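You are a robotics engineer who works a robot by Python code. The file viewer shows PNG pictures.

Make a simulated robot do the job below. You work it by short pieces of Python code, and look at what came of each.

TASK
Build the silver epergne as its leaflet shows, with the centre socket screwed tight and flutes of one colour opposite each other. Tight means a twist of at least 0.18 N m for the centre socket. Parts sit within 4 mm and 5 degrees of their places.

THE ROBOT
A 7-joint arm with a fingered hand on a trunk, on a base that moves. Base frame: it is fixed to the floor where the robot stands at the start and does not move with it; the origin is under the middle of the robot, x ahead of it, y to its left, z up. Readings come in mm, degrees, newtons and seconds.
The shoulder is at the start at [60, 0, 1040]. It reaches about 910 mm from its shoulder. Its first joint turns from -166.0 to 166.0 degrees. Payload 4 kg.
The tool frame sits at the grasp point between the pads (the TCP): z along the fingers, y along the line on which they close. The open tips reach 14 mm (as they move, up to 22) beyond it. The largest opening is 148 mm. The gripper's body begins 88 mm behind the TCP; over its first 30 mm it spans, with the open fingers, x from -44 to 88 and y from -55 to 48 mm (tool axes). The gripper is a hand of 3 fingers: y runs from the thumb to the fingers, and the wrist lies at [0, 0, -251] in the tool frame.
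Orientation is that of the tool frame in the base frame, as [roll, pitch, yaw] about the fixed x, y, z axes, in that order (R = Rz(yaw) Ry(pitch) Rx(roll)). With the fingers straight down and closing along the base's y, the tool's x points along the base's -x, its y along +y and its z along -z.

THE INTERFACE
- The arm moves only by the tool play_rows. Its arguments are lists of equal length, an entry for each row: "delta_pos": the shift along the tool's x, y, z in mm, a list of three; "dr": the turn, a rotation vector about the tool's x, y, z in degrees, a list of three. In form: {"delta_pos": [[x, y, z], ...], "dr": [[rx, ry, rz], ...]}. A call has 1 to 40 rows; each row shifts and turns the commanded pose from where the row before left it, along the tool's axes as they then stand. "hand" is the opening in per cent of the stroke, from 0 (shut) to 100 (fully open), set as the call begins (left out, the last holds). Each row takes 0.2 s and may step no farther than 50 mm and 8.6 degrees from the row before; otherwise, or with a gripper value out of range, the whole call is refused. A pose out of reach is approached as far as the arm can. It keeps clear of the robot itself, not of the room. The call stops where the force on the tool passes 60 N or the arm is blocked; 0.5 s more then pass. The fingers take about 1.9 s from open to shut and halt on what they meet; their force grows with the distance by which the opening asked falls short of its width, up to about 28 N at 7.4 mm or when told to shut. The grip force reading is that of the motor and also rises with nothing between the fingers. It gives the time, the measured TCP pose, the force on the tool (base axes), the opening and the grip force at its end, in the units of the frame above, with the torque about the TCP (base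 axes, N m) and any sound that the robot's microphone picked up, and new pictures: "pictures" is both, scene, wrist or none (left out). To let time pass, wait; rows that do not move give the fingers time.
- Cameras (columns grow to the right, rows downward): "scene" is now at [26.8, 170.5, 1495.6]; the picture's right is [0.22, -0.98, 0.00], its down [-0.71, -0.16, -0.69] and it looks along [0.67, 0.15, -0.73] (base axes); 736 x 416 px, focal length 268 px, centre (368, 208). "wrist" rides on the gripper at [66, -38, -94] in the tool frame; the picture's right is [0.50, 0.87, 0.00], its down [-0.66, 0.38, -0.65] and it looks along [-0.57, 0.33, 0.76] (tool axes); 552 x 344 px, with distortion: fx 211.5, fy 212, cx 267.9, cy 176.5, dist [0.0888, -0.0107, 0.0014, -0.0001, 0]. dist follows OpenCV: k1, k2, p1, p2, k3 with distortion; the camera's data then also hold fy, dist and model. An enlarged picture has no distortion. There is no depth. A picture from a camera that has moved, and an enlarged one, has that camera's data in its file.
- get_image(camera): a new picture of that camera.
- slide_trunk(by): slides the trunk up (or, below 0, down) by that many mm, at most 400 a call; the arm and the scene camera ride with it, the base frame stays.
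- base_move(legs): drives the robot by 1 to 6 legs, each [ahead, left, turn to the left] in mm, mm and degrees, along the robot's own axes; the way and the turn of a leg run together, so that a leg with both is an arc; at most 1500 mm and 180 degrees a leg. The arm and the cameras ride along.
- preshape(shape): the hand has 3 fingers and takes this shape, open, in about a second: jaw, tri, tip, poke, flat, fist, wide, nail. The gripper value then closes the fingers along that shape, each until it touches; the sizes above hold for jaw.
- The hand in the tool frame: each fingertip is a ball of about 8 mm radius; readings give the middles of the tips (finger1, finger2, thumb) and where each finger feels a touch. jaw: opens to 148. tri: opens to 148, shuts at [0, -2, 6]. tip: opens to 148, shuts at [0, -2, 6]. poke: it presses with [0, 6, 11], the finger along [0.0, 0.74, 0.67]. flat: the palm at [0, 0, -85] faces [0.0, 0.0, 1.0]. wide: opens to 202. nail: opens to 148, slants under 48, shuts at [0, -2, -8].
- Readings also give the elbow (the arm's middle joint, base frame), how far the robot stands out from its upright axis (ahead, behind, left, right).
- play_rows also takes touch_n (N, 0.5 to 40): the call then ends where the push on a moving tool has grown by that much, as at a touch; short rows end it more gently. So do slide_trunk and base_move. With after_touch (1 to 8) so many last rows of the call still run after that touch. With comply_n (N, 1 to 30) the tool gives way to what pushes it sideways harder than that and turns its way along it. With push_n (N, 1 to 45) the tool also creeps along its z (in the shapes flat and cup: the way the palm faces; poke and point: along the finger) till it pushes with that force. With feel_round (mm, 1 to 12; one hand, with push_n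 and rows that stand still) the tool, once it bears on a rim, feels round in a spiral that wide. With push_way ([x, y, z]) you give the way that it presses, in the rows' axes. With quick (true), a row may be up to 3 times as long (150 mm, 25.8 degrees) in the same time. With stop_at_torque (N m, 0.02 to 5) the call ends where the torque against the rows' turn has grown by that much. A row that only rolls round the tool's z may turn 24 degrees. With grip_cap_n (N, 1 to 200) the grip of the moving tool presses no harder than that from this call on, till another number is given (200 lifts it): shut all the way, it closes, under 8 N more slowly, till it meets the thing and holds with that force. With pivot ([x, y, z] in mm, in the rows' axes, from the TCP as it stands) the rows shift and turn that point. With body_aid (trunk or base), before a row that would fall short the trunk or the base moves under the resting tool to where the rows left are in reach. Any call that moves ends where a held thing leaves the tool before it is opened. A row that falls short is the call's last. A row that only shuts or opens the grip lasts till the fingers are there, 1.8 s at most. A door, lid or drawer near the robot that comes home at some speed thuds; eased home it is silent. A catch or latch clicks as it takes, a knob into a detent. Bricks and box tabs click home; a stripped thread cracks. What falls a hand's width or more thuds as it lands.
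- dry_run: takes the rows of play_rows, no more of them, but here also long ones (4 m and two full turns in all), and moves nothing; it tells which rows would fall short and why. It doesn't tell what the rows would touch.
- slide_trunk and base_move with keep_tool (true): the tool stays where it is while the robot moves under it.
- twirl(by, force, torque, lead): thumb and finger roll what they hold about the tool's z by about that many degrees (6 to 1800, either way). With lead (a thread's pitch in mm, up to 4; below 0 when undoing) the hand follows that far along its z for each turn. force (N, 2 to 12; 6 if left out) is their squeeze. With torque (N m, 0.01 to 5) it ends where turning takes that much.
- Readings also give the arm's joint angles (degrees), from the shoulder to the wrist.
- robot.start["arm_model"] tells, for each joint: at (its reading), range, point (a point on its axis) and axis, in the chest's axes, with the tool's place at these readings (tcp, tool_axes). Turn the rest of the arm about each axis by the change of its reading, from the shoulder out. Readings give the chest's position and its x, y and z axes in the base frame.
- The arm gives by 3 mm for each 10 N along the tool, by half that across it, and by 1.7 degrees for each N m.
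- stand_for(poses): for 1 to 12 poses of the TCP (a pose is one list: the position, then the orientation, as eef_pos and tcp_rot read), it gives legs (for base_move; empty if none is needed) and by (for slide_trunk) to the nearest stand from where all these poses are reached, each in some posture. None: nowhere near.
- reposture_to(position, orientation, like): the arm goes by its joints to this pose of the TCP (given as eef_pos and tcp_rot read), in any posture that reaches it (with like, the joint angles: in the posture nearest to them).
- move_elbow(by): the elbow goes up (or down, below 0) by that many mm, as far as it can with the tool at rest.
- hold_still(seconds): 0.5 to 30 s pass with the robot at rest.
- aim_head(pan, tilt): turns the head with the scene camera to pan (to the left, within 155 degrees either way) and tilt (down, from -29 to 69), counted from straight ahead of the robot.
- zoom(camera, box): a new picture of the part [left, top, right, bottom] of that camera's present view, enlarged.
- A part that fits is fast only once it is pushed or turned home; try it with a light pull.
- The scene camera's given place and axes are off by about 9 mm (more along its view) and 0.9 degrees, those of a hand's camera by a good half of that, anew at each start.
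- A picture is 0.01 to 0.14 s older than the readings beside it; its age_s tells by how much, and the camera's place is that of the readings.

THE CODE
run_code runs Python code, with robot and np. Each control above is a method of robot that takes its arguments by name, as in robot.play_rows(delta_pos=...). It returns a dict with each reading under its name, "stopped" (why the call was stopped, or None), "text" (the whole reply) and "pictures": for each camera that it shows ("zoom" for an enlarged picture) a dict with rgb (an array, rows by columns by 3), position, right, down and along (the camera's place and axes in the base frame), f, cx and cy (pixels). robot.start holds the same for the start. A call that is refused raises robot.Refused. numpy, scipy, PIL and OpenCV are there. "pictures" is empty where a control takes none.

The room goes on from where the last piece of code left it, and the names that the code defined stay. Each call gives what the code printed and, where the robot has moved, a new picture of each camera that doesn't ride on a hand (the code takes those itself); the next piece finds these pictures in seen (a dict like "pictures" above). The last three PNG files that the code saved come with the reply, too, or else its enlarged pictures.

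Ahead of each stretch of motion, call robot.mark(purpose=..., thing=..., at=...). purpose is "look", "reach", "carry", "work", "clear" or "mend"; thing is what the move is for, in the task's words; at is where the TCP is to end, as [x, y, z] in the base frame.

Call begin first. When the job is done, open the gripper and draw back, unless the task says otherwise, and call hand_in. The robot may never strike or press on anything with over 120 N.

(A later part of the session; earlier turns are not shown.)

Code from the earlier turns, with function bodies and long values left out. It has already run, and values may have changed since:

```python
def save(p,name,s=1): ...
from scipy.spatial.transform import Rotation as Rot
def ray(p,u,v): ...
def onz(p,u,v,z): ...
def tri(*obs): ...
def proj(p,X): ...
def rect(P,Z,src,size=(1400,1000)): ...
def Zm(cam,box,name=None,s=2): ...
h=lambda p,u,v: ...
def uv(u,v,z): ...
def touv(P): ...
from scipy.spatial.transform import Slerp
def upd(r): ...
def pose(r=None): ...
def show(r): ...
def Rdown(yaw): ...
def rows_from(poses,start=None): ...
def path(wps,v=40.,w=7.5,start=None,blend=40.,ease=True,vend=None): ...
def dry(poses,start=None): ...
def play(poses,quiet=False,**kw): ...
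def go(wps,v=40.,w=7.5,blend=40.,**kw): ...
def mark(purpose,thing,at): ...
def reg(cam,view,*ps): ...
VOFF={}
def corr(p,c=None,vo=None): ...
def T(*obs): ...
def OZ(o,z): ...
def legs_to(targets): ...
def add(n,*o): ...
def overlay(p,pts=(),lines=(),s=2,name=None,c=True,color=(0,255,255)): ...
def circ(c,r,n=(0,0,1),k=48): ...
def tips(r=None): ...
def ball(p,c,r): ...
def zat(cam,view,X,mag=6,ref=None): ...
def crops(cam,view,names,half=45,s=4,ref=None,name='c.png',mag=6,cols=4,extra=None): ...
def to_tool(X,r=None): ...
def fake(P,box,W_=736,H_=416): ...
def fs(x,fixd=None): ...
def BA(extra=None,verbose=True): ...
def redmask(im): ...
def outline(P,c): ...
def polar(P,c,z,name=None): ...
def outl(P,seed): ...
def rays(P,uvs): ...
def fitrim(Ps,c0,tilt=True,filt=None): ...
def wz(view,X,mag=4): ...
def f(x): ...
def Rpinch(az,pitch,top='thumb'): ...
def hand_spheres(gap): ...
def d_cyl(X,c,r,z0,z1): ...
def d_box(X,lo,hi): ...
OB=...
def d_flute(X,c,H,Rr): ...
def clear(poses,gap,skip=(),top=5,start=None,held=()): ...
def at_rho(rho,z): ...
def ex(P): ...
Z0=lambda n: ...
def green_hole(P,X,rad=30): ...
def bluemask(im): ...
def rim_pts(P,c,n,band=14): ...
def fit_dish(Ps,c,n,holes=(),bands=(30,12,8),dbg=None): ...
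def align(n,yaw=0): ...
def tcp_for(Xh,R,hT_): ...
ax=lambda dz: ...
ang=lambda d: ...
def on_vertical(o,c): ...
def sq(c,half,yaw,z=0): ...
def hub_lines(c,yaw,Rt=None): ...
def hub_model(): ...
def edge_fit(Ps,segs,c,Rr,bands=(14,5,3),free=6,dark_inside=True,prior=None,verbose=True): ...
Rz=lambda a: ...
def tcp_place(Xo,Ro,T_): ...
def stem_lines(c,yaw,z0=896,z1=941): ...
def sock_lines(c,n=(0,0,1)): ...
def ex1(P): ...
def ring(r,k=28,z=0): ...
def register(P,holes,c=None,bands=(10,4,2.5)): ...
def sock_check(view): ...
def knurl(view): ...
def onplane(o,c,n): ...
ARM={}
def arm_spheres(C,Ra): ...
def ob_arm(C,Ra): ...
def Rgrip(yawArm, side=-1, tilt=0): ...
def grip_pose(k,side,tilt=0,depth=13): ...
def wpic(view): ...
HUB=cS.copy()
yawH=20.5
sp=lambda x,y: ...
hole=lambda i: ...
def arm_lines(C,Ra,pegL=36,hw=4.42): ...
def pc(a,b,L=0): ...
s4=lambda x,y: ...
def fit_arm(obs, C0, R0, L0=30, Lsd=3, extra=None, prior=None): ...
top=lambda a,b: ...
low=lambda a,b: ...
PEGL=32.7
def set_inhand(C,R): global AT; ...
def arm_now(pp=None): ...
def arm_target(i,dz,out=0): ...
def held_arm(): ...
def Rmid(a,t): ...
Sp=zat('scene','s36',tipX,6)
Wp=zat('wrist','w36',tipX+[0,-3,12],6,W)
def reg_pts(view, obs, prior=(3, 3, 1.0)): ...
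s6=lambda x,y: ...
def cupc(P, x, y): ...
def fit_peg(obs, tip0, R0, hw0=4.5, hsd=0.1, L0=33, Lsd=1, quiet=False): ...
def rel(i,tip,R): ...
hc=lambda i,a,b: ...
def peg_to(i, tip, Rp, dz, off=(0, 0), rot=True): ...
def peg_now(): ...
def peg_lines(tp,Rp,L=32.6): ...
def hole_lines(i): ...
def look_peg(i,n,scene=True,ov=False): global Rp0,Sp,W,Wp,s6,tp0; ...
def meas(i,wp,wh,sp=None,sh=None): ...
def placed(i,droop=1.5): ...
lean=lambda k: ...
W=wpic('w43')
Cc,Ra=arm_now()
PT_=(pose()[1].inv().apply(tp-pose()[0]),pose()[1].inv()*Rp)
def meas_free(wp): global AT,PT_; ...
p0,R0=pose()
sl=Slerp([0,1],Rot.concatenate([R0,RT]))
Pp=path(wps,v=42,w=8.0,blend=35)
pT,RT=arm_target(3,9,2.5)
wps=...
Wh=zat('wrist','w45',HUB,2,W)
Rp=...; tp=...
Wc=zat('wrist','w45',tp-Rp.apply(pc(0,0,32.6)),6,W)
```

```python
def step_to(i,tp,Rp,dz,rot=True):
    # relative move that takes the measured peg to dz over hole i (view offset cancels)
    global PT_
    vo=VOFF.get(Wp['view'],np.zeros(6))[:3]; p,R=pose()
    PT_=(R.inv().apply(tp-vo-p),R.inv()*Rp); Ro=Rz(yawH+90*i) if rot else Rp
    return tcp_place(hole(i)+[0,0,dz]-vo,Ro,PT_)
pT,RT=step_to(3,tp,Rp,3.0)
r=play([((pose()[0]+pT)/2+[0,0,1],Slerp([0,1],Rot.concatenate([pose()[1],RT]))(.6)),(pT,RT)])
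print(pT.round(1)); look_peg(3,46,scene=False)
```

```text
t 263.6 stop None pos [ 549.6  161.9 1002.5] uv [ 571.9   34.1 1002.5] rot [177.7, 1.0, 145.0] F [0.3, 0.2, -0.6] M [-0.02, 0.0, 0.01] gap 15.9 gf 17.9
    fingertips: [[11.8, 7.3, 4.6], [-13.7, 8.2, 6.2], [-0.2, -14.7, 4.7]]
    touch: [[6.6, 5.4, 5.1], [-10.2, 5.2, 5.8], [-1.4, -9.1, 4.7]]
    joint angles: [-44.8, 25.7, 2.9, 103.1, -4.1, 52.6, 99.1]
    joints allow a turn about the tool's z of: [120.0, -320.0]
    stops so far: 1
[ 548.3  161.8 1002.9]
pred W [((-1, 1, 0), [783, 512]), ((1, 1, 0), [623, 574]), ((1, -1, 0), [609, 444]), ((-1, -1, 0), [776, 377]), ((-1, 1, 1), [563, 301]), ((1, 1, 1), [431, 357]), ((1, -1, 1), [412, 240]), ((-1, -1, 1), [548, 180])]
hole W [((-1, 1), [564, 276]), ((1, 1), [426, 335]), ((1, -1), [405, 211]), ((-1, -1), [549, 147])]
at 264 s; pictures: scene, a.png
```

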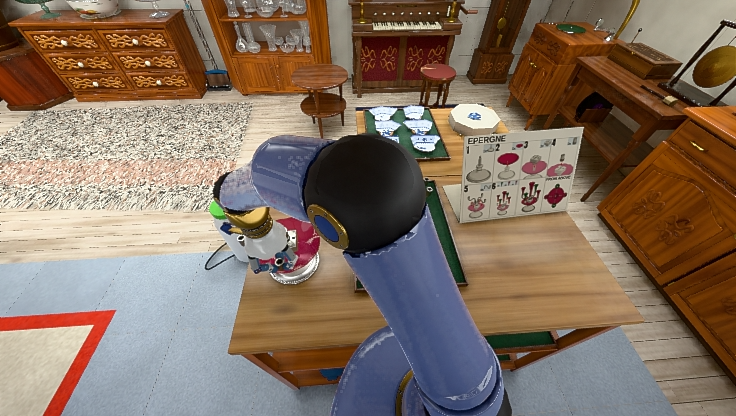

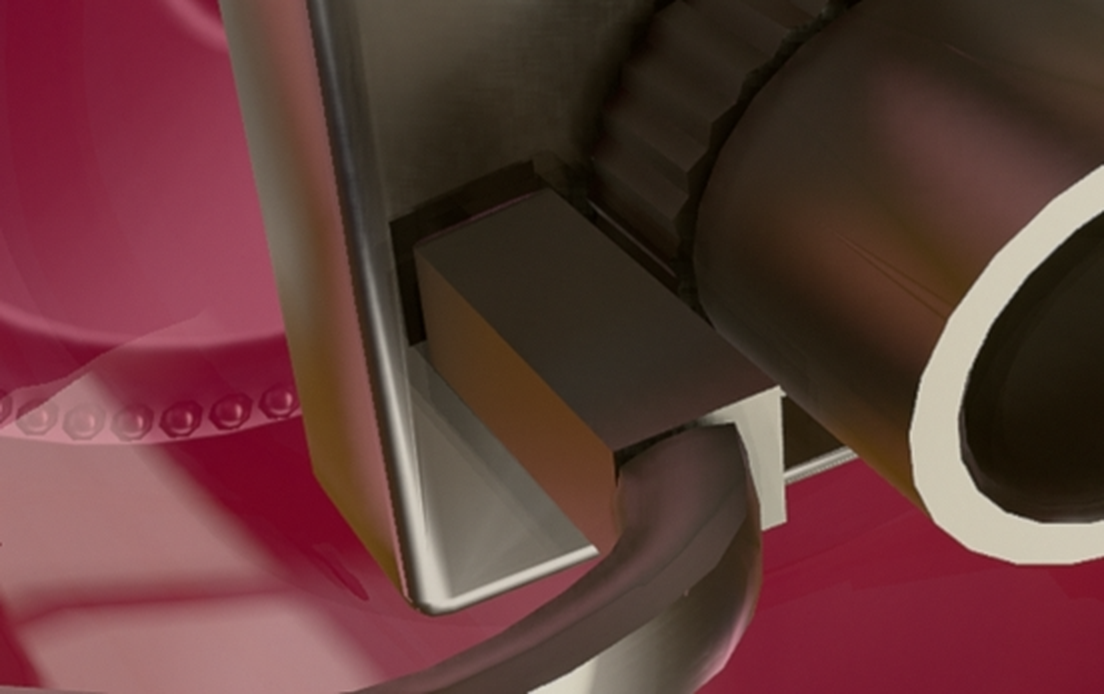

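```python
tp,Rp=meas(3,{(-1,1,0):(786,521),(1,-1,0):(614,453),(-1,-1,0):(779,386),(1,1,1):(433,365),(1,-1,1):(415,249),(-1,-1,1):(550,189)},{(1,-1):(388,222),(-1,-1):(533,158),(1,1):(410,347)})
print('TCP in arm frame',Rp.inv().apply(pose()[0]+VOFF['w46'][:3]-tp).round(1))
```

```text
w46 off uv [-0.4  1.1 -0.1] res [ 0.6  0.1 -0.7  0.6  0.1 -0.8]
hw 4.44 L 32.59 sd [0.43, 0.49, 1.04, 0.33, 0.28, 0.49, 0.01, 0.2]
res [0.0, -0.2, -0.2, -0.0, 0.2, 0.2, 0.2, -0.1, -0.2, -0.2, -0.0, 0.3]
tip in hole frame [-0.3, 0.9, 2.76] rpy [0.06, 0.01, -0.11]
TCP in arm frame [82.4 -2.5 50.8]
at 264 s; pictures: none, as the robot has not moved
```

```python
pT,RT=step_to(3,tp+Rz(yawH+270).apply([-.1,.15,-.3]),Rp,2.2,rot=False)
r=play([(pT,RT)]+[(pT+[0,0,-d],RT) for d in(1,2.5,4.5,7)],touch_n=2.5)
look_peg(3,47,scene=False)
```

```text
t 265.1 stop None pos [549.  161.7 994.8] uv [571.3  34.1 994.8] rot [177.7, 1.0, 145.0] F [0.8, 1.1, -0.9] M [-0.05, -0.02, -0.03] gap 15.3 gf 18.2
    fingertips: [[11.8, 7.3, 4.6], [-13.7, 8.2, 6.2], [-0.2, -14.7, 4.7]]
    touch: [[7.1, 5.2, 5.1], [-10.5, 5.2, 5.4], [-1.4, -9.3, 4.8]]
    joint angles: [-45.0, 26.4, 2.9, 103.4, -4.2, 51.6, 99.4]
    joints allow a turn about the tool's z of: [120.0, -320.0]
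    stops so far: 1
pred W [((-1, 1, 0), [783, 513]), ((1, 1, 0), [625, 573]), ((1, -1, 0), [612, 445]), ((-1, -1, 0), [777, 380]), ((-1, 1, 1), [562, 300]), ((1, 1, 1), [431, 354]), ((1, -1, 1), [413, 239]), ((-1, -1, 1), [548, 181])]
hole W [((-1, 1), [607, 317]), ((1, 1), [464, 377]), ((1, -1), [445, 251]), ((-1, -1), [594, 187])]
at 265 s; pictures: scene, a.png
```

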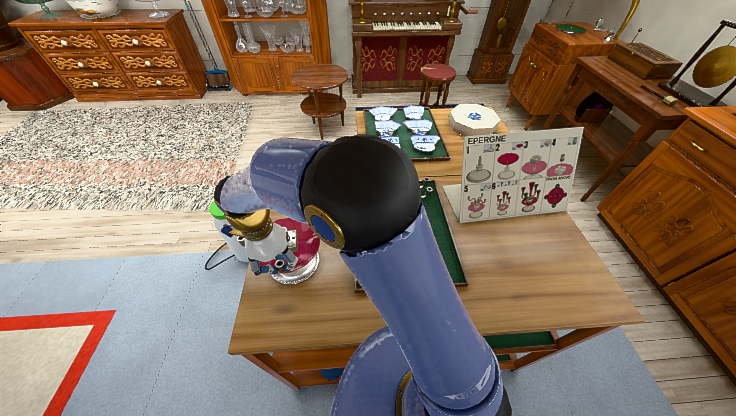

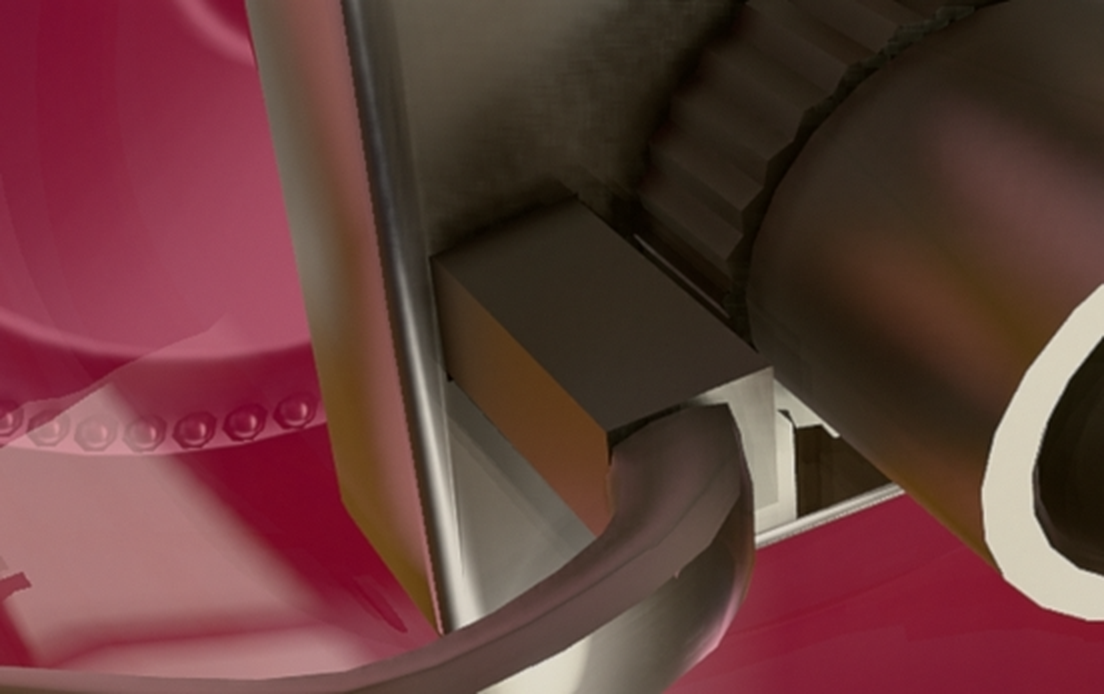

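```python
p,R=pose()
r=play([(p+[0,0,-d],R) for d in(2.5,6,9.5,12.5,14.5,16,16.8,16.8,16.8)],touch_n=5.0)
print('peg end rel hub top',peg_now()[0][2]-HUB[2])
look_peg(3,48,scene=False)
```

```text
t 267.4 stop None pos [548.7 160.1 979.4] uv [570.7  32.6 979.4] rot [177.7, 1.0, 145.0] F [1.0, -1.3, 0.6] M [0.01, 0.0, -0.04] gap 15.7 gf 18.4
    mean force: [0.41, -0.77, 0.38]
    fingertips: [[12.3, 7.1, 5.9], [-13.7, 8.2, 6.2], [-0.2, -14.7, 4.7]]
    touch: [[7.5, 6.7, 6.5], [-10.3, 5.1, 6.1], [-1.0, -8.8, 4.6]]
    joint angles: [-45.1, 27.9, 2.7, 104.2, -4.4, 49.2, 99.7]
    joints allow a turn about the tool's z of: [120.0, -320.0]
    stops so far: 1
peg end rel hub top -20.530651838534595
pred W [((-1, 1, 0), [783, 512]), ((1, 1, 0), [624, 572]), ((1, -1, 0), [611, 443]), ((-1, -1, 0), [776, 377]), ((-1, 1, 1), [563, 301]), ((1, 1, 1), [432, 355]), ((1, -1, 1), [414, 239]), ((-1, -1, 1), [549, 180])]
hole W [((-1, 1), [734, 415]), ((1, 1), [577, 478]), ((1, -1), [561, 345]), ((-1, -1), [725, 277])]
at 267 s; pictures: scene, a.png
```

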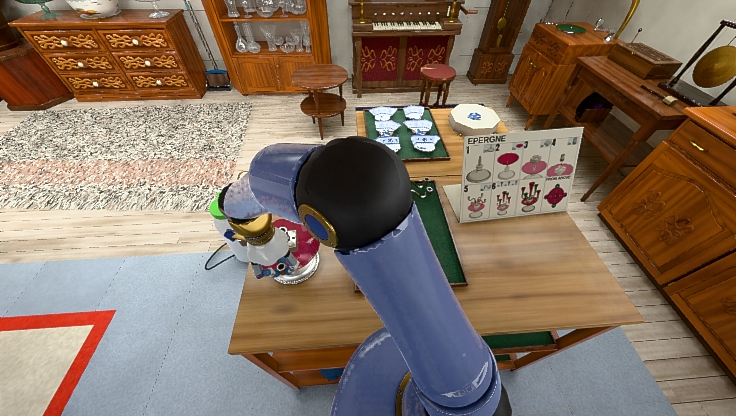

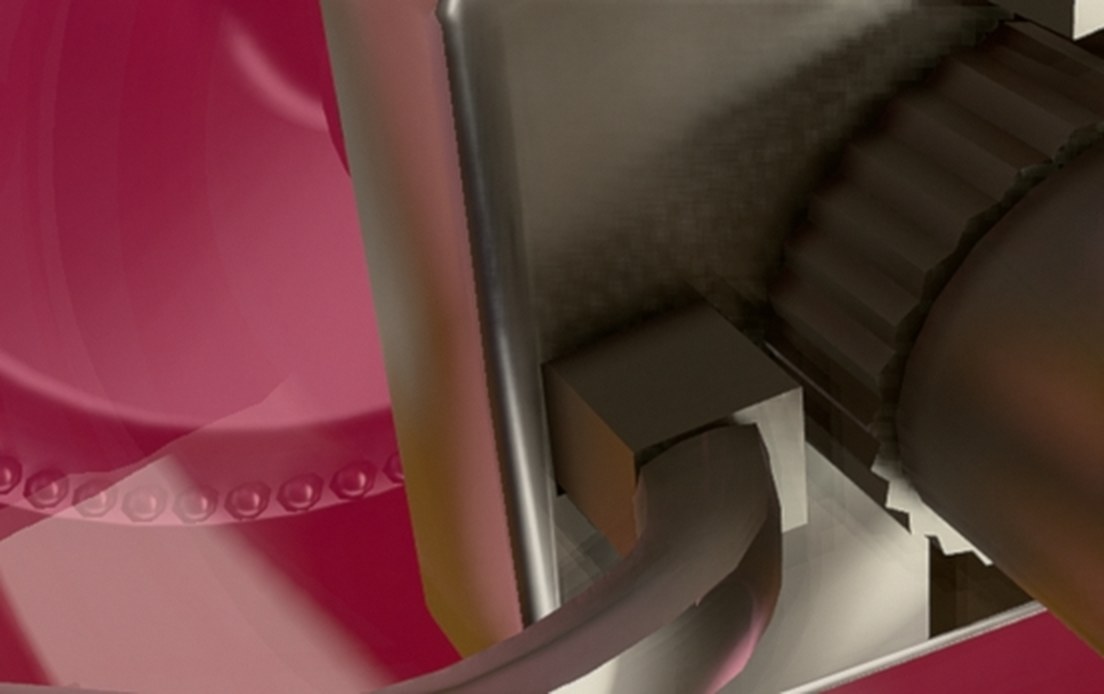

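```python
OB['armP3']=ob_arm(*placed(3))
p0,R0=pose()
for tilt in(2,3,4,5):
    pG,RG=grip_pose(2,-1,tilt); sl=Slerp([0,1],Rot.concatenate([R0,RG]))
    wps=[(p0+[0,0,55],R0),(uv(830,170,1040),sl(.7)),(pG+[0,0,100]+uv(-15,-45,0),RG),(pG+[0,0,60]+uv(0,-3,0),RG),(pG+[0,0,28],RG),(pG,RG)]
    Pp=path(wps,v=45,w=8,blend=35); print(tilt,len(Pp),dry(Pp)[:150]); clear(Pp,37,top=6)
```

```text
2 19 every row is in reach
fingertips at the last pose, as now bent (base frame): [[906.0, 600.0, 871.0], [924.0, 619.0, 871.0], [929.0, 593.0, 871.0]]
clear [((3.9, 'f1', 19), 'arm2'), ((5.2, 'f2', 1), 'armP3'), ((9.1, 'f2', 19), 'arm1'), ((18.5, 'palm', 19), 'leaflet'), ((36.1, 'th', 19), 'trayfloor'), ((39.7, 'f1', 19), 'rackA')]
3 19 every row is in reach
fingertips at the last pose, as now bent (base frame): [[905.0, 600.0, 871.0], [923.0, 619.0, 871.0], [929.0, 593.0, 871.0]]
clear [((3.9, 'f1', 19), 'arm2'), ((5.2, 'f2', 1), 'armP3'), ((9.5, 'f2', 19), 'arm1'), ((18.5, 'palm', 19), 'leaflet'), ((35.7, 'th', 19), 'trayfloor'), ((39.7, 'f1', 19), 'rackA')]
4 19 every row is in reach
fingertips at the last pose, as now bent (base frame): [[906.0, 599.0, 871.0], [924.0, 618.0, 871.0], [929.0, 593.0, 871.0]]
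clear [((3.9, 'f1', 19), 'arm2'), ((5.2, 'f2', 1), 'armP3'), ((9.9, 'f2', 19), 'arm1'), ((18.4, 'palm', 19), 'leaflet'), ((35.3, 'th', 19), 'trayfloor'), ((39.6, 'f1', 19), 'rackA')]
5 19 every row is in reach
fingertips at the last pose, as now bent (base frame): [[906.0, 600.0, 871.0], [924.0, 619.0, 872.0], [929.0, 593.0, 871.0]]
clear [((3.9, 'f1', 19), 'arm2'), ((5.2, 'f2', 1), 'armP3'), ((10.2, 'f2', 19), 'arm1'), ((18.3, 'palm', 19), 'leaflet'), ((34.9, 'th', 19), 'trayfloor'), ((39.5, 'th', 19), 'trayF')]
at 267 s; pictures: scene
```

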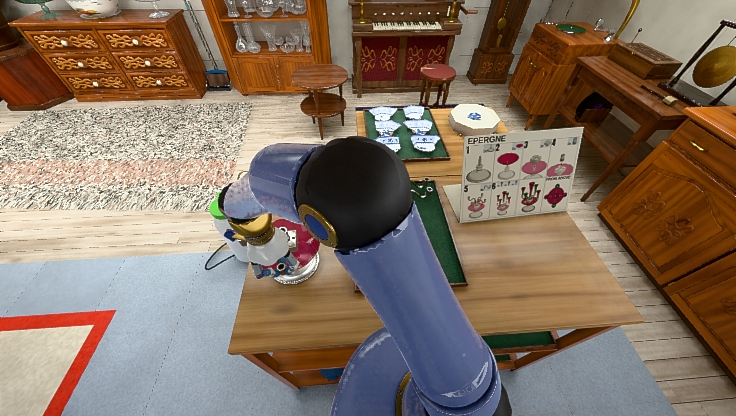

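```python
pG,RG=grip_pose(2,-1,4); sl=Slerp([0,1],Rot.concatenate([R0,RG]))
mark('clear','arm',p0+[0,0,55])
r=upd(robot.play_rows(**Z0(2),hand=25)); print(r['finger_gap'],r['wrist_force'])
p0,R0=pose()
wps=[(p0+[0,0,60],R0),(uv(830,170,1040),sl(.7)),(pG+[0,0,100]+uv(-15,-45,0),RG),(pG+[0,0,55]+uv(0,-3,0),RG),(pG+[0,0,26],RG)]
mark('reach','arm',pG)
r=play(path(wps,v=45,w=8,blend=30))
W=wpic('w49'); Wz=zat('wrist','w49',ARM[2][0]+Rz(14).apply([-35,0,-10]),1.8,W)
overlay(Wz,lines=sum([arm_lines(ARM[k][0],lean(k),16) for k in(1,2)],[]),s=2,name='a.png')
Sh=zat('scene','s49',HUB+Rz(yawH).apply([-30,-30,0]),5); overlay(Sh,lines=arm_lines(*placed(2),13)+arm_lines(*placed(3),13)+hub_lines(HUB,yawH),s=2,name='b.png')
```

```text
36.4 [0.5, -0.5, -0.4]
t 273.2 stop None pos [918.1 600.4 902. ] uv [1029.6  378.5  902. ] rot [176.8, 1.7, -136.1] F [-0.4, 0.0, 0.5] M [0.0, 0.02, 0.01] gap 35.8 gf 0.1
    fingertips: [[23.1, 12.7, 5.8], [-23.6, 12.7, 5.6], [-0.6, -26.5, 5.9]]
    joint angles: [14.8, 69.6, 5.8, 39.5, -4.9, 67.5, -40.9]
    joints allow a turn about the tool's z of: [230.0, -140.0]
    stops so far: 1
at 273 s; pictures: scene, a.png, b.png
```

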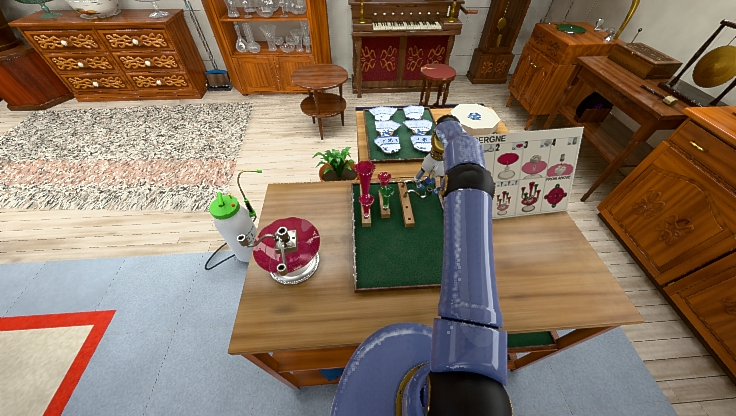

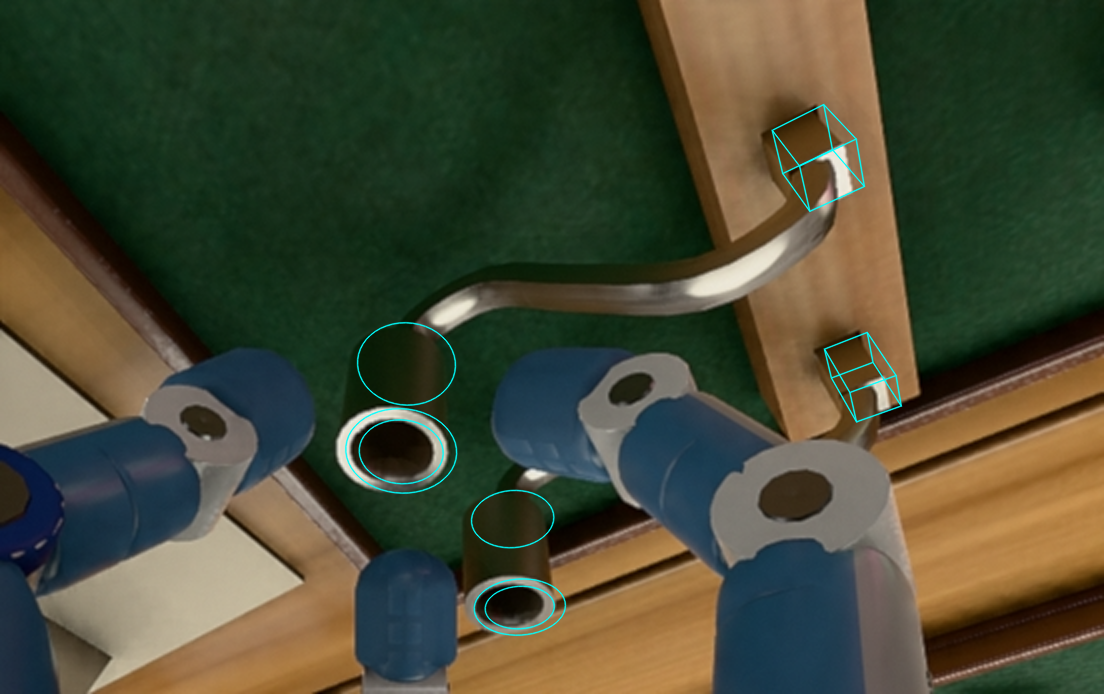

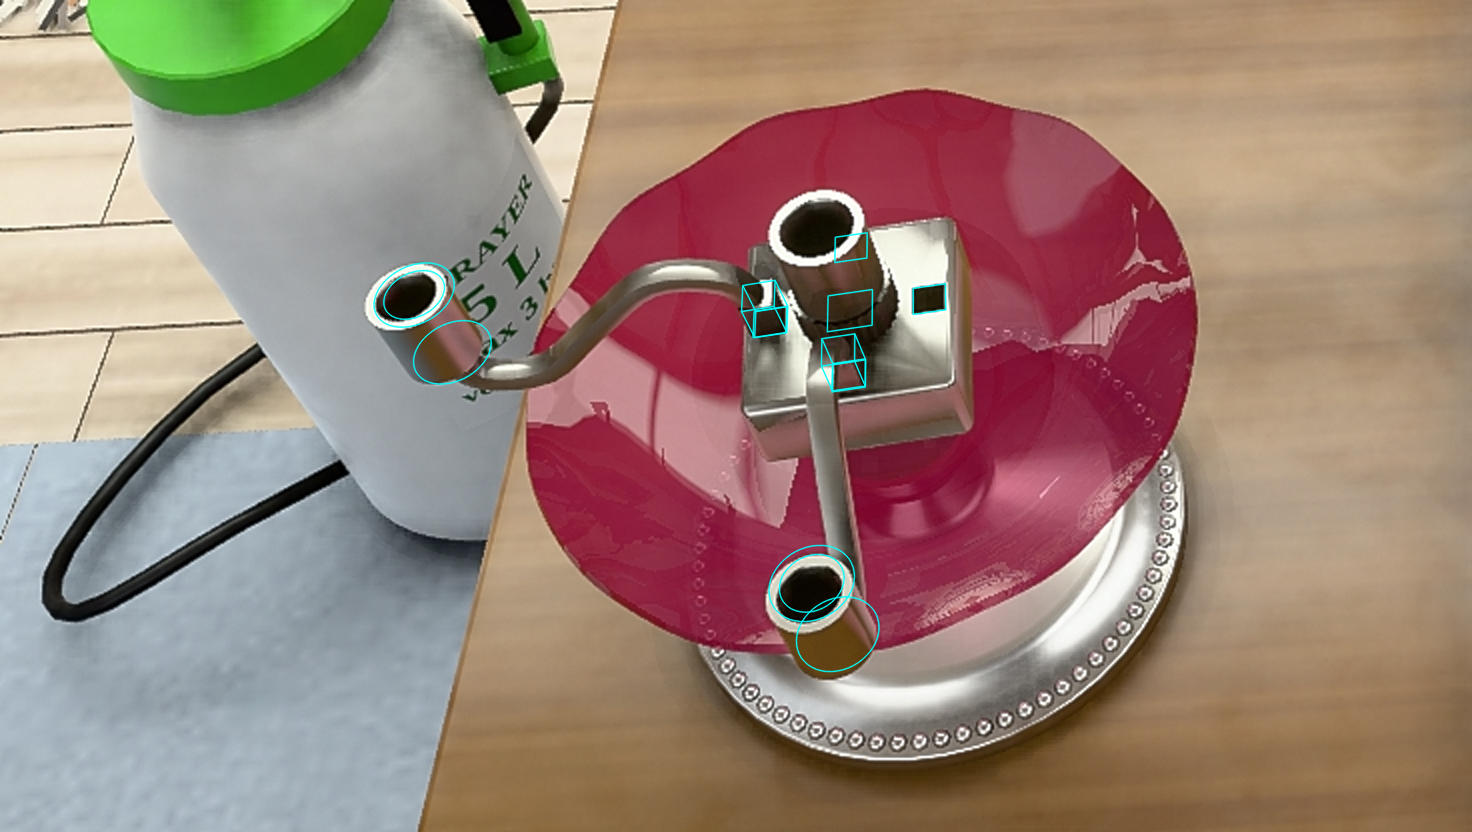

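```python
def pick_arm(k,pG,RG,px,n,i):
    global Cc,Ra,PT_,Wz
    Cm=OZ(h(Wz,*px),ARM[k][0][2]); d=Cm-ARM[k][0]; print('cup offset',touv(d).round(1))
    r=play(path([(pG+d,RG)],v=6),touch_n=4,quiet=True); print(r['stopped'],(pose()[0]-pG-d).round(1))
    if r['stopped']: return show(r)
    r=upd(robot.play_rows(**Z0(5),hand=0,grip_cap_n=18)); show(r)
    if r['gripper_force']<9 or not 12<r['finger_gap']<20: return
    p,R=pose(); set_inhand(Cm,Rz(ARM[k][1]))
    mark('carry','arm',arm_target(i,-19.5)[0])
    r=play([(p+[0,0,d],R) for d in(2,6,12,20,29,36)])
    Cc,Ra=arm_now(); PT_=(pose()[1].inv().apply(Cc+Ra.apply(pc(0,0,32.6))-pose()[0]),pose()[1].inv()*Ra)
    look_peg(i,n,scene=False)
    Wz=zat('wrist','w%d'%n,Cc+Rz(14).apply([-35,0,-10]),1.8,W); overlay(Wz,lines=arm_lines(Cc,Ra,32.6),s=2,name='b.png')
pick_arm(2,pG,RG,(391.5,448.5),50,1)
```

```text
cup offset [ 1.  -1.7  0. ]
None [1.4 2.2 1.2]
t 276.4 stop None pos [922.4 601.3 878.6] uv [1034.   378.4  878.6] rot [176.3, 2.0, -136.1] F [-0.5, -0.8, -0.6] M [-0.02, 0.0, 0.05] gap 14.7 gf 12.7
    mean force: [-0.26, -0.15, -0.07]
    fingertips: [[13.8, 7.6, 5.2], [-14.9, 8.7, 5.1], [0.3, -13.5, 6.5]]
    touch: [[7.8, 6.1, 6.1], [-9.5, 5.5, 5.0], [-1.3, -6.4, 6.0]]
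    joint angles: [15.2, 70.9, 5.8, 41.1, -4.9, 64.1, -41.2]
    joints allow a turn about the tool's z of: [230.0, -140.0]
    stops so far: 1
in hand [ 2.   0.  -6.4]
t 278.1 stop None pos [923.3 601.  915.5] uv [1034.8  377.9  915.5] rot [176.3, 2.0, -136.2] F [0.0, 0.9, -1.2] M [-0.01, 0.0, -0.01] gap 13.9 gf 18.2
    fingertips: [[12.1, 8.5, 6.3], [-16.5, 8.2, 4.8], [-0.5, -12.1, 5.4]]
    touch: [[6.9, 6.6, 6.2], [-11.7, 6.7, 5.2], [-1.2, -7.7, 6.1]]
    joint angles: [15.3, 68.0, 5.9, 40.4, -4.8, 67.6, -41.2]
    joints allow a turn about the tool's z of: [230.0, -140.0]
    stops so far: 1
pred W [((-1, 1, 0), [811, 506]), ((1, 1, 0), [639, 587]), ((1, -1, 0), [615, 448]), ((-1, -1, 0), [794, 360]), ((-1, 1, 1), [562, 295]), ((1, 1, 1), [423, 367]), ((1, -1, 1), [395, 243]), ((-1, -1, 1), [539, 165])]
hole W [((-1, 1), [-4325, 4870]), ((1, 1), [-4511, 4915]), ((1, -1), [-4500, 4938]), ((-1, -1), [-4310, 4892])]
at 278 s; pictures: scene, a.png, b.png
```

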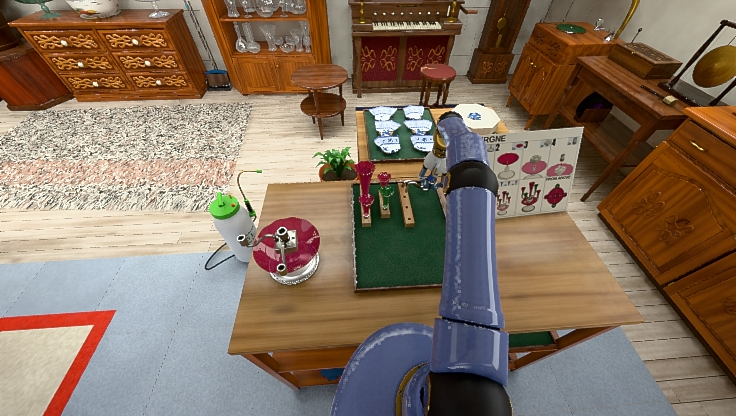

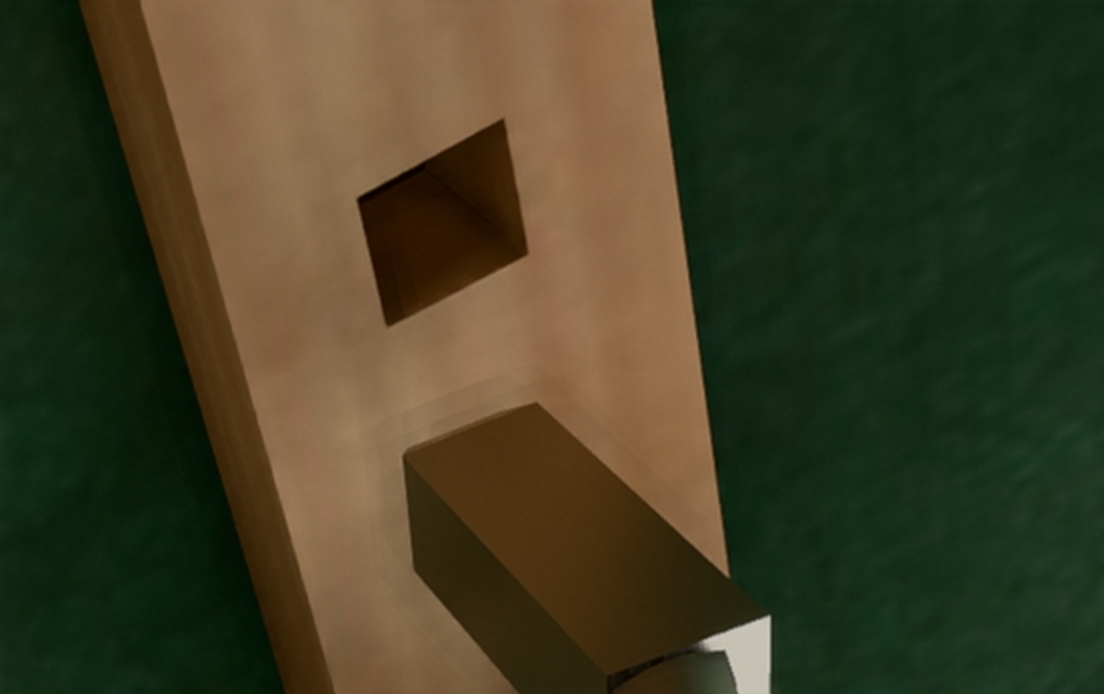

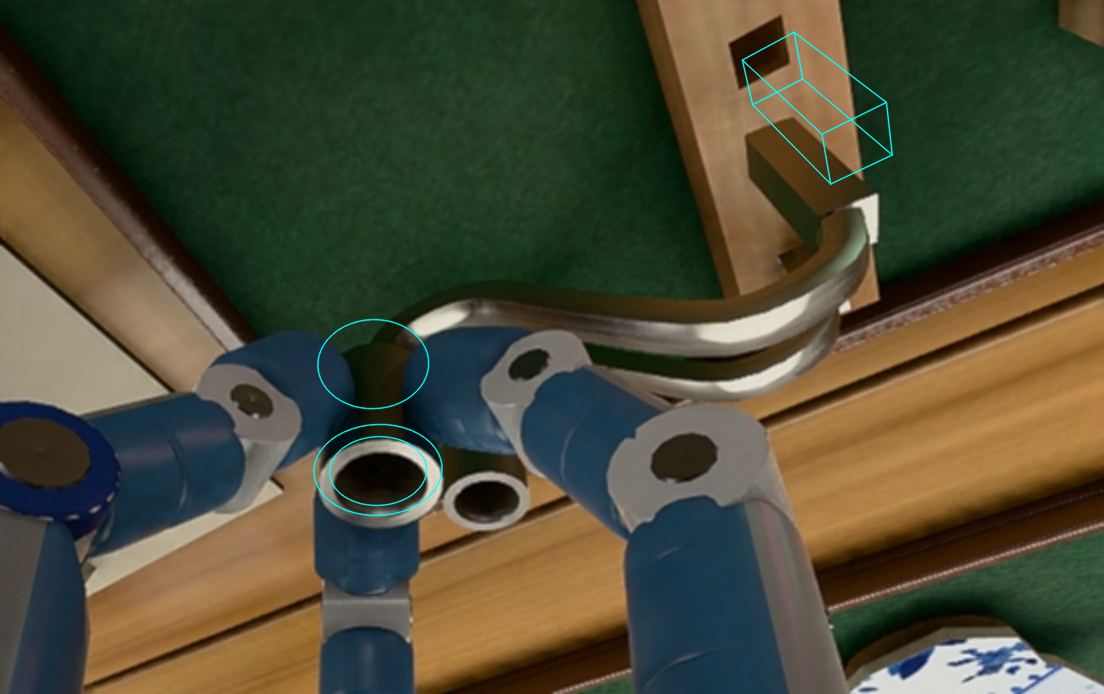

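```python
PT_=(PT_[0]+pose()[1].inv().apply(Rz(14).apply([0,13,0])),PT_[1])
look_peg(1,50,scene=False)
```

```text
pred W [((-1, 1, 0), [798, 515]), ((1, 1, 0), [638, 586]), ((1, -1, 0), [617, 465]), ((-1, -1, 0), [784, 388]), ((-1, 1, 1), [561, 287]), ((1, 1, 1), [430, 352]), ((1, -1, 1), [404, 241]), ((-1, -1, 1), [540, 172])]
hole W [((-1, 1), [-4330, 4664]), ((1, 1), [-4514, 4708]), ((1, -1), [-4503, 4731]), ((-1, -1), [-4315, 4685])]
at 278 s; pictures: a.png
```

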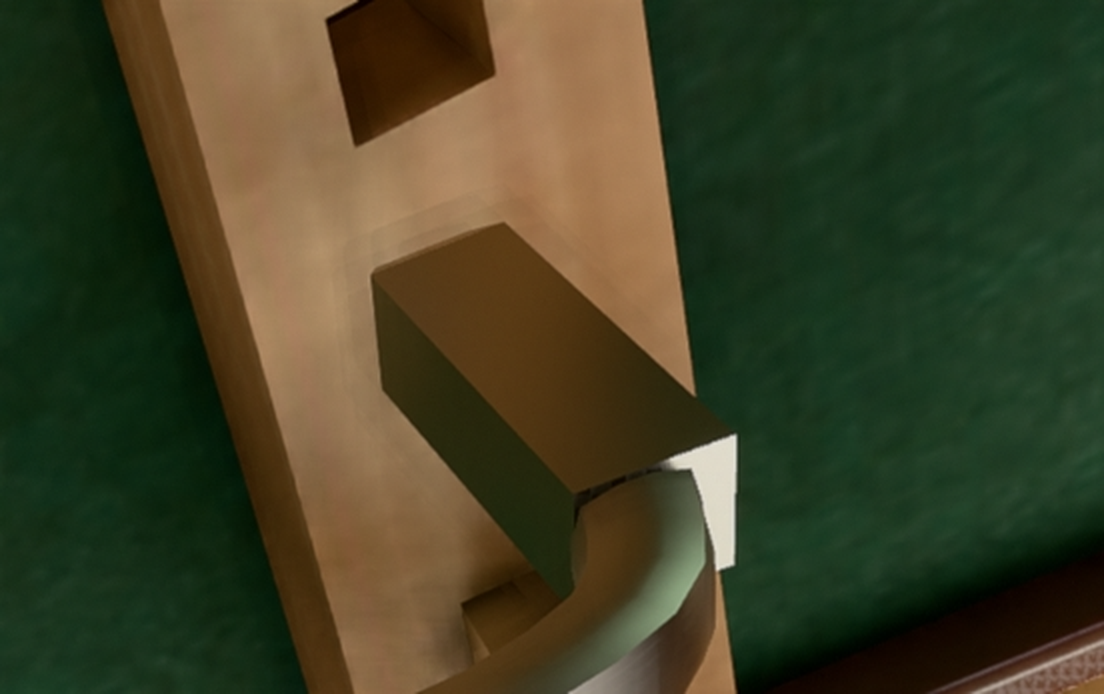

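```python
tp,Rp=meas_free({(-1,1,0):(735,564),(1,-1,0):(576,494),(-1,-1,0):(737,433),(1,1,1):(383,389),(1,-1,1):(371,277),(-1,-1,1):(506,223)})
OB.pop('arm2',None)
pT,RT=arm_target(1,10,2.5); p0,R0=pose(); sl=Slerp([0,1],Rot.concatenate([R0,RT])); print(touv(pT),RT.as_euler('xyz',degrees=True))
wps=[(p0+[0,0,50]+uv(0,-45,0),R0),(uv(950,230,1030),sl(.3)),(uv(720,215,1060),sl(.8)),(pT+[0,0,48]+Rz(yawH+90).apply([8,0,0]),RT),(pT,RT)]
Pp=path(wps,v=42,w=8.0,blend=35); print(len(Pp),dry(Pp)); clear(Pp,17,held=held_arm(),top=8)
print(dry(Pp+[(arm_target(1,-21)[0],RT)]))
```

```text
hw 4.44 L 32.6 sd [0.39, 0.53, 0.96, 0.31, 0.3, 0.51, 0.0, 0.1]
res [0.1, -0.3, -0.3, -0.2, 0.2, 0.6, 0.1, 0.5, 0.3, -0.5, -0.5, -0.0]
peg end [951.9 391.2 862.6] rpy [ 0.6 -0.3  7.1] TCP in arm frame [84.2 -4.1 52.5]
in hand [-2.   4.  -4.5]
[ 549.7  247.  1011.4] [176.6   1.4 -32.8]
20 every row is in reach
fingertips at the last pose, as now bent (base frame): [[484.0, 349.0, 1003.0], [461.0, 365.0, 1004.0], [485.0, 373.0, 1003.0]]
clear [((4.3, 'peg', 20), 'sock'), ((8.5, 'peg', 20), 'hub'), ((10.2, 'peg', 20), 'stem'), ((16.5, 'peg', 1), 'rackA'), ((19.4, 'peg', 20), 'armP2'), ((21.5, 'palm', 1), 'leaflet'), ((30.0, 'peg', 4), 'fG2'), ((30.4, 'peg', 20), 'dish')]
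every row is in reach
fingertips at the last pose, as now bent (base frame): [[485.0, 347.0, 972.0], [462.0, 363.0, 973.0], [486.0, 371.0, 972.0]]
at 278 s; pictures: scene
```

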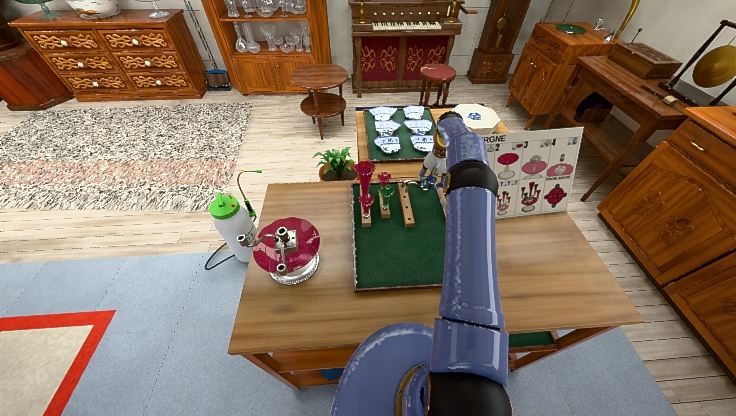

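```python
r=play(Pp)
look_peg(1,51)
```

```text
t 282.5 stop None pos [ 480.   363.5 1009.2] uv [ 549.5  246.2 1009.2] rot [176.7, 1.4, -32.5] F [0.4, -0.1, -1.2] M [0.0, 0.01, 0.01] gap 13.7 gf 18.0
    fingertips: [[12.0, 7.1, 4.8], [-15.2, 8.2, 5.3], [0.1, -11.6, 5.1]]
    touch: [[7.2, 5.8, 4.8], [-11.3, 7.3, 5.1], [-0.4, -7.2, 5.4]]
    joint angles: [-19.7, 58.5, 30.7, 47.4, -22.9, 77.8, -91.7]
    joints allow a turn about the tool's z of: [280.0, -90.0]
    stops so far: 1
pred W [((-1, 1, 0), [775, 517]), ((1, 1, 0), [623, 572]), ((1, -1, 0), [616, 448]), ((-1, -1, 0), [776, 389]), ((-1, 1, 1), [559, 299]), ((1, 1, 1), [431, 349]), ((1, -1, 1), [419, 236]), ((-1, -1, 1), [551, 183])]
hole W [((-1, 1), [547, 252]), ((1, 1), [416, 303]), ((1, -1), [403, 184]), ((-1, -1), [539, 129])]
pred S [((-1, 1, 0), [281, 253]), ((1, 1, 0), [284, 162]), ((1, -1, 0), [401, 146]), ((-1, -1, 0), [400, 236]), ((-1, 1, 1), [380, 501]), ((1, 1, 1), [382, 411]), ((1, -1, 1), [496, 394]), ((-1, -1, 1), [495, 484])]
hole S [((-1, 1), [396, 579]), ((1, 1), [398, 483]), ((1, -1), [519, 466]), ((-1, -1), [518, 562])]
at 283 s; pictures: scene, a.png, b.png
```

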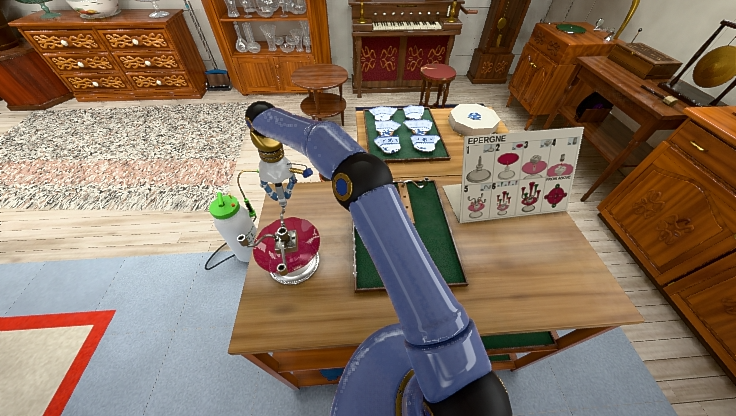

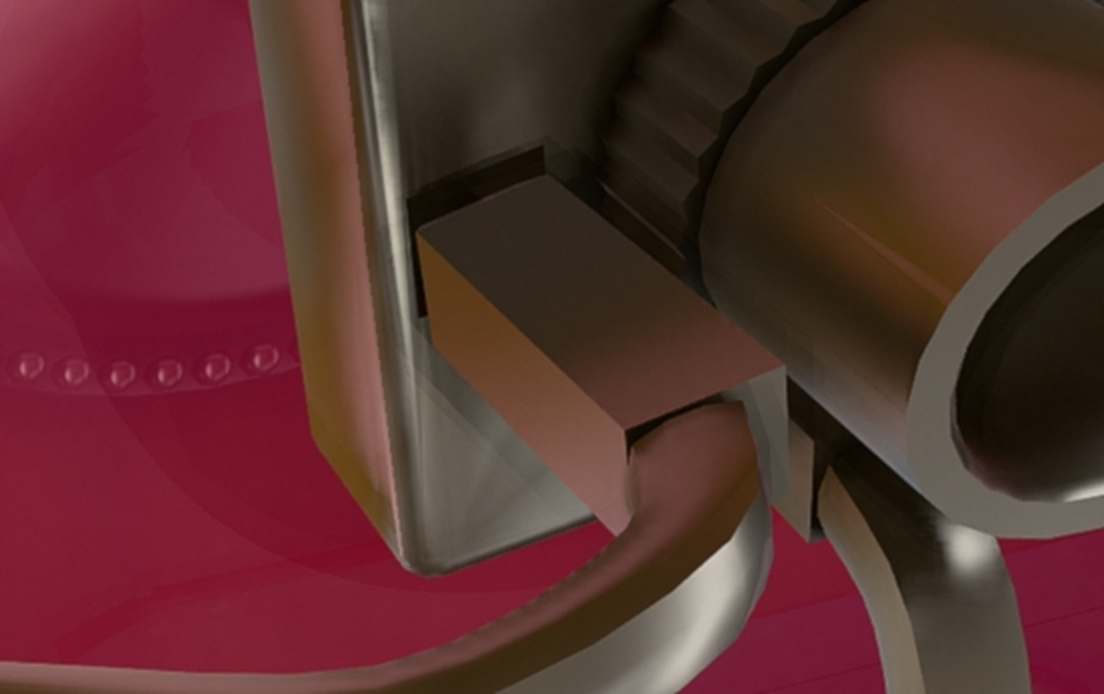

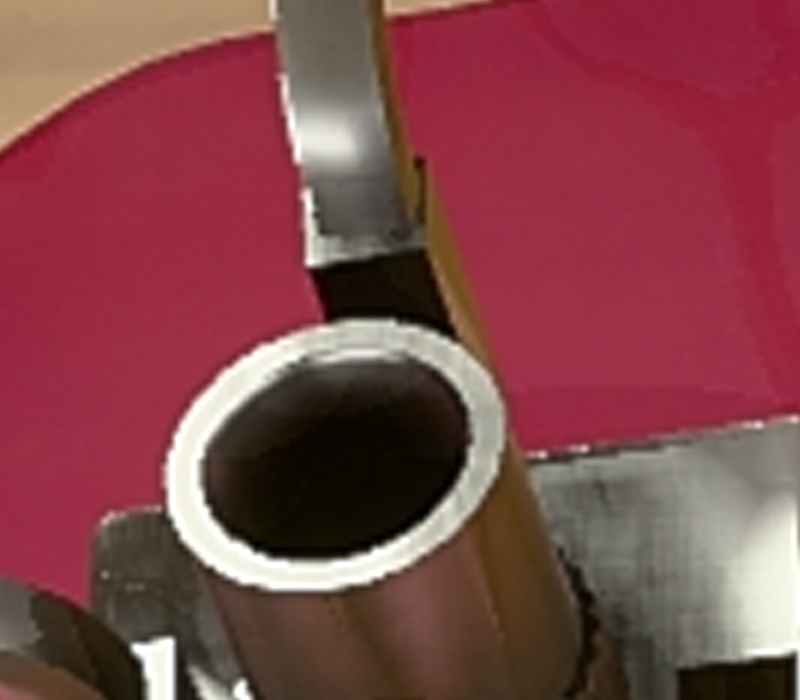

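```python
register(Sp,[1])
tp,Rp=meas(1,{(-1,1,0):(788,497),(1,-1,0):(625,430),(-1,-1,0):(786,364),(1,1,1):(432,346),(1,-1,1):(417,233),(-1,-1,1):(549,175)},{(1,-1):(407,198),(-1,-1):(544,143),(1,1):(419,318)},{(-1,1,0):(307,267),(-1,-1,0):(425,247),(1,-1,0):(424,156)})
tpw,Rpw=meas(1,{(-1,1,0):(788,497),(1,-1,0):(625,430),(-1,-1,0):(786,364),(1,1,1):(432,346),(1,-1,1):(417,233),(-1,-1,1):(549,175)},{(1,-1):(407,198),(-1,-1):(544,143),(1,1):(419,318)})
```

```text
s51 view offset uv [0.13, 0.28, -0.14]
w51 off uv [ 1.1  0.3 -0.1] res [ 0.1  0.2 -0.6  0.5  0.5 -0.9]
hw 4.45 L 32.59 sd [0.14, 0.17, 0.28, 0.27, 0.24, 0.51, 0.01, 0.2]
res [0.0, -0.5, 0.6, -0.3, -0.5, 0.9, 0.5, -0.2, 0.2, -0.4, -0.6, 0.5, -0.1, -0.4, 0.2, 0.2, 0.1, -0.1]
tip in hole frame [1.84, -1.39, 7.05] rpy [0.99, -1.37, 1.28]
w51 off uv [ 1.1  0.3 -0.1] res [ 0.1  0.2 -0.6  0.5  0.5 -0.9]
hw 4.44 L 32.57 sd [0.45, 0.53, 1.06, 0.36, 0.29, 0.51, 0.01, 0.2]
res [0.5, -0.0, -0.0, -0.5, -0.3, 0.6, 0.4, 0.2, -0.1, -0.6, -0.3, 0.3]
tip in hole frame [2.26, -2.12, 8.36] rpy [1.3, -1.14, 1.24]
at 283 s; pictures: none, as the robot has not moved
```

```python
pT,RT=step_to(1,tp,Rp,3.0)
r=play([((pose()[0]+pT)/2+[0,0,.5],Slerp([0,1],Rot.concatenate([pose()[1],RT]))(.6)),(pT,RT)])
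print(pT.round(1)); look_peg(1,52)
```

```text
t 283.4 stop None pos [ 477.6  363.4 1002.4] uv [ 547.1  246.6 1002.4] rot [176.9, -0.1, -33.8] F [-0.2, -0.1, -0.8] M [0.03, 0.01, 0.01] gap 14.1 gf 18.1
    fingertips: [[12.7, 7.7, 4.9], [-15.2, 8.2, 5.3], [0.1, -11.6, 5.1]]
    touch: [[7.3, 5.8, 4.6], [-10.6, 8.0, 5.7], [-1.5, -6.8, 5.4]]
    joint angles: [-20.9, 60.2, 30.0, 44.9, -23.0, 79.9, -90.6]
    joints allow a turn about the tool's z of: [280.0, -90.0]
    stops so far: 1
[ 479.9  362.7 1003.2]
pred W [((-1, 1, 0), [783, 506]), ((1, 1, 0), [632, 564]), ((1, -1, 0), [622, 441]), ((-1, -1, 0), [779, 378]), ((-1, 1, 1), [557, 301]), ((1, 1, 1), [432, 353]), ((1, -1, 1), [416, 241]), ((-1, -1, 1), [545, 186])]
hole W [((-1, 1), [568, 246]), ((1, 1), [434, 302]), ((1, -1), [418, 180]), ((-1, -1), [557, 120])]
pred S [((-1, 1, 0), [280, 256]), ((1, 1, 0), [283, 165]), ((1, -1, 0), [401, 149]), ((-1, -1, 0), [399, 240]), ((-1, 1, 1), [380, 500]), ((1, 1, 1), [382, 410]), ((1, -1, 1), [495, 394]), ((-1, -1, 1), [494, 484])]
hole S [((-1, 1), [420, 527]), ((1, 1), [422, 432]), ((1, -1), [543, 415]), ((-1, -1), [542, 510])]
at 283 s; pictures: scene, a.png, b.png
```

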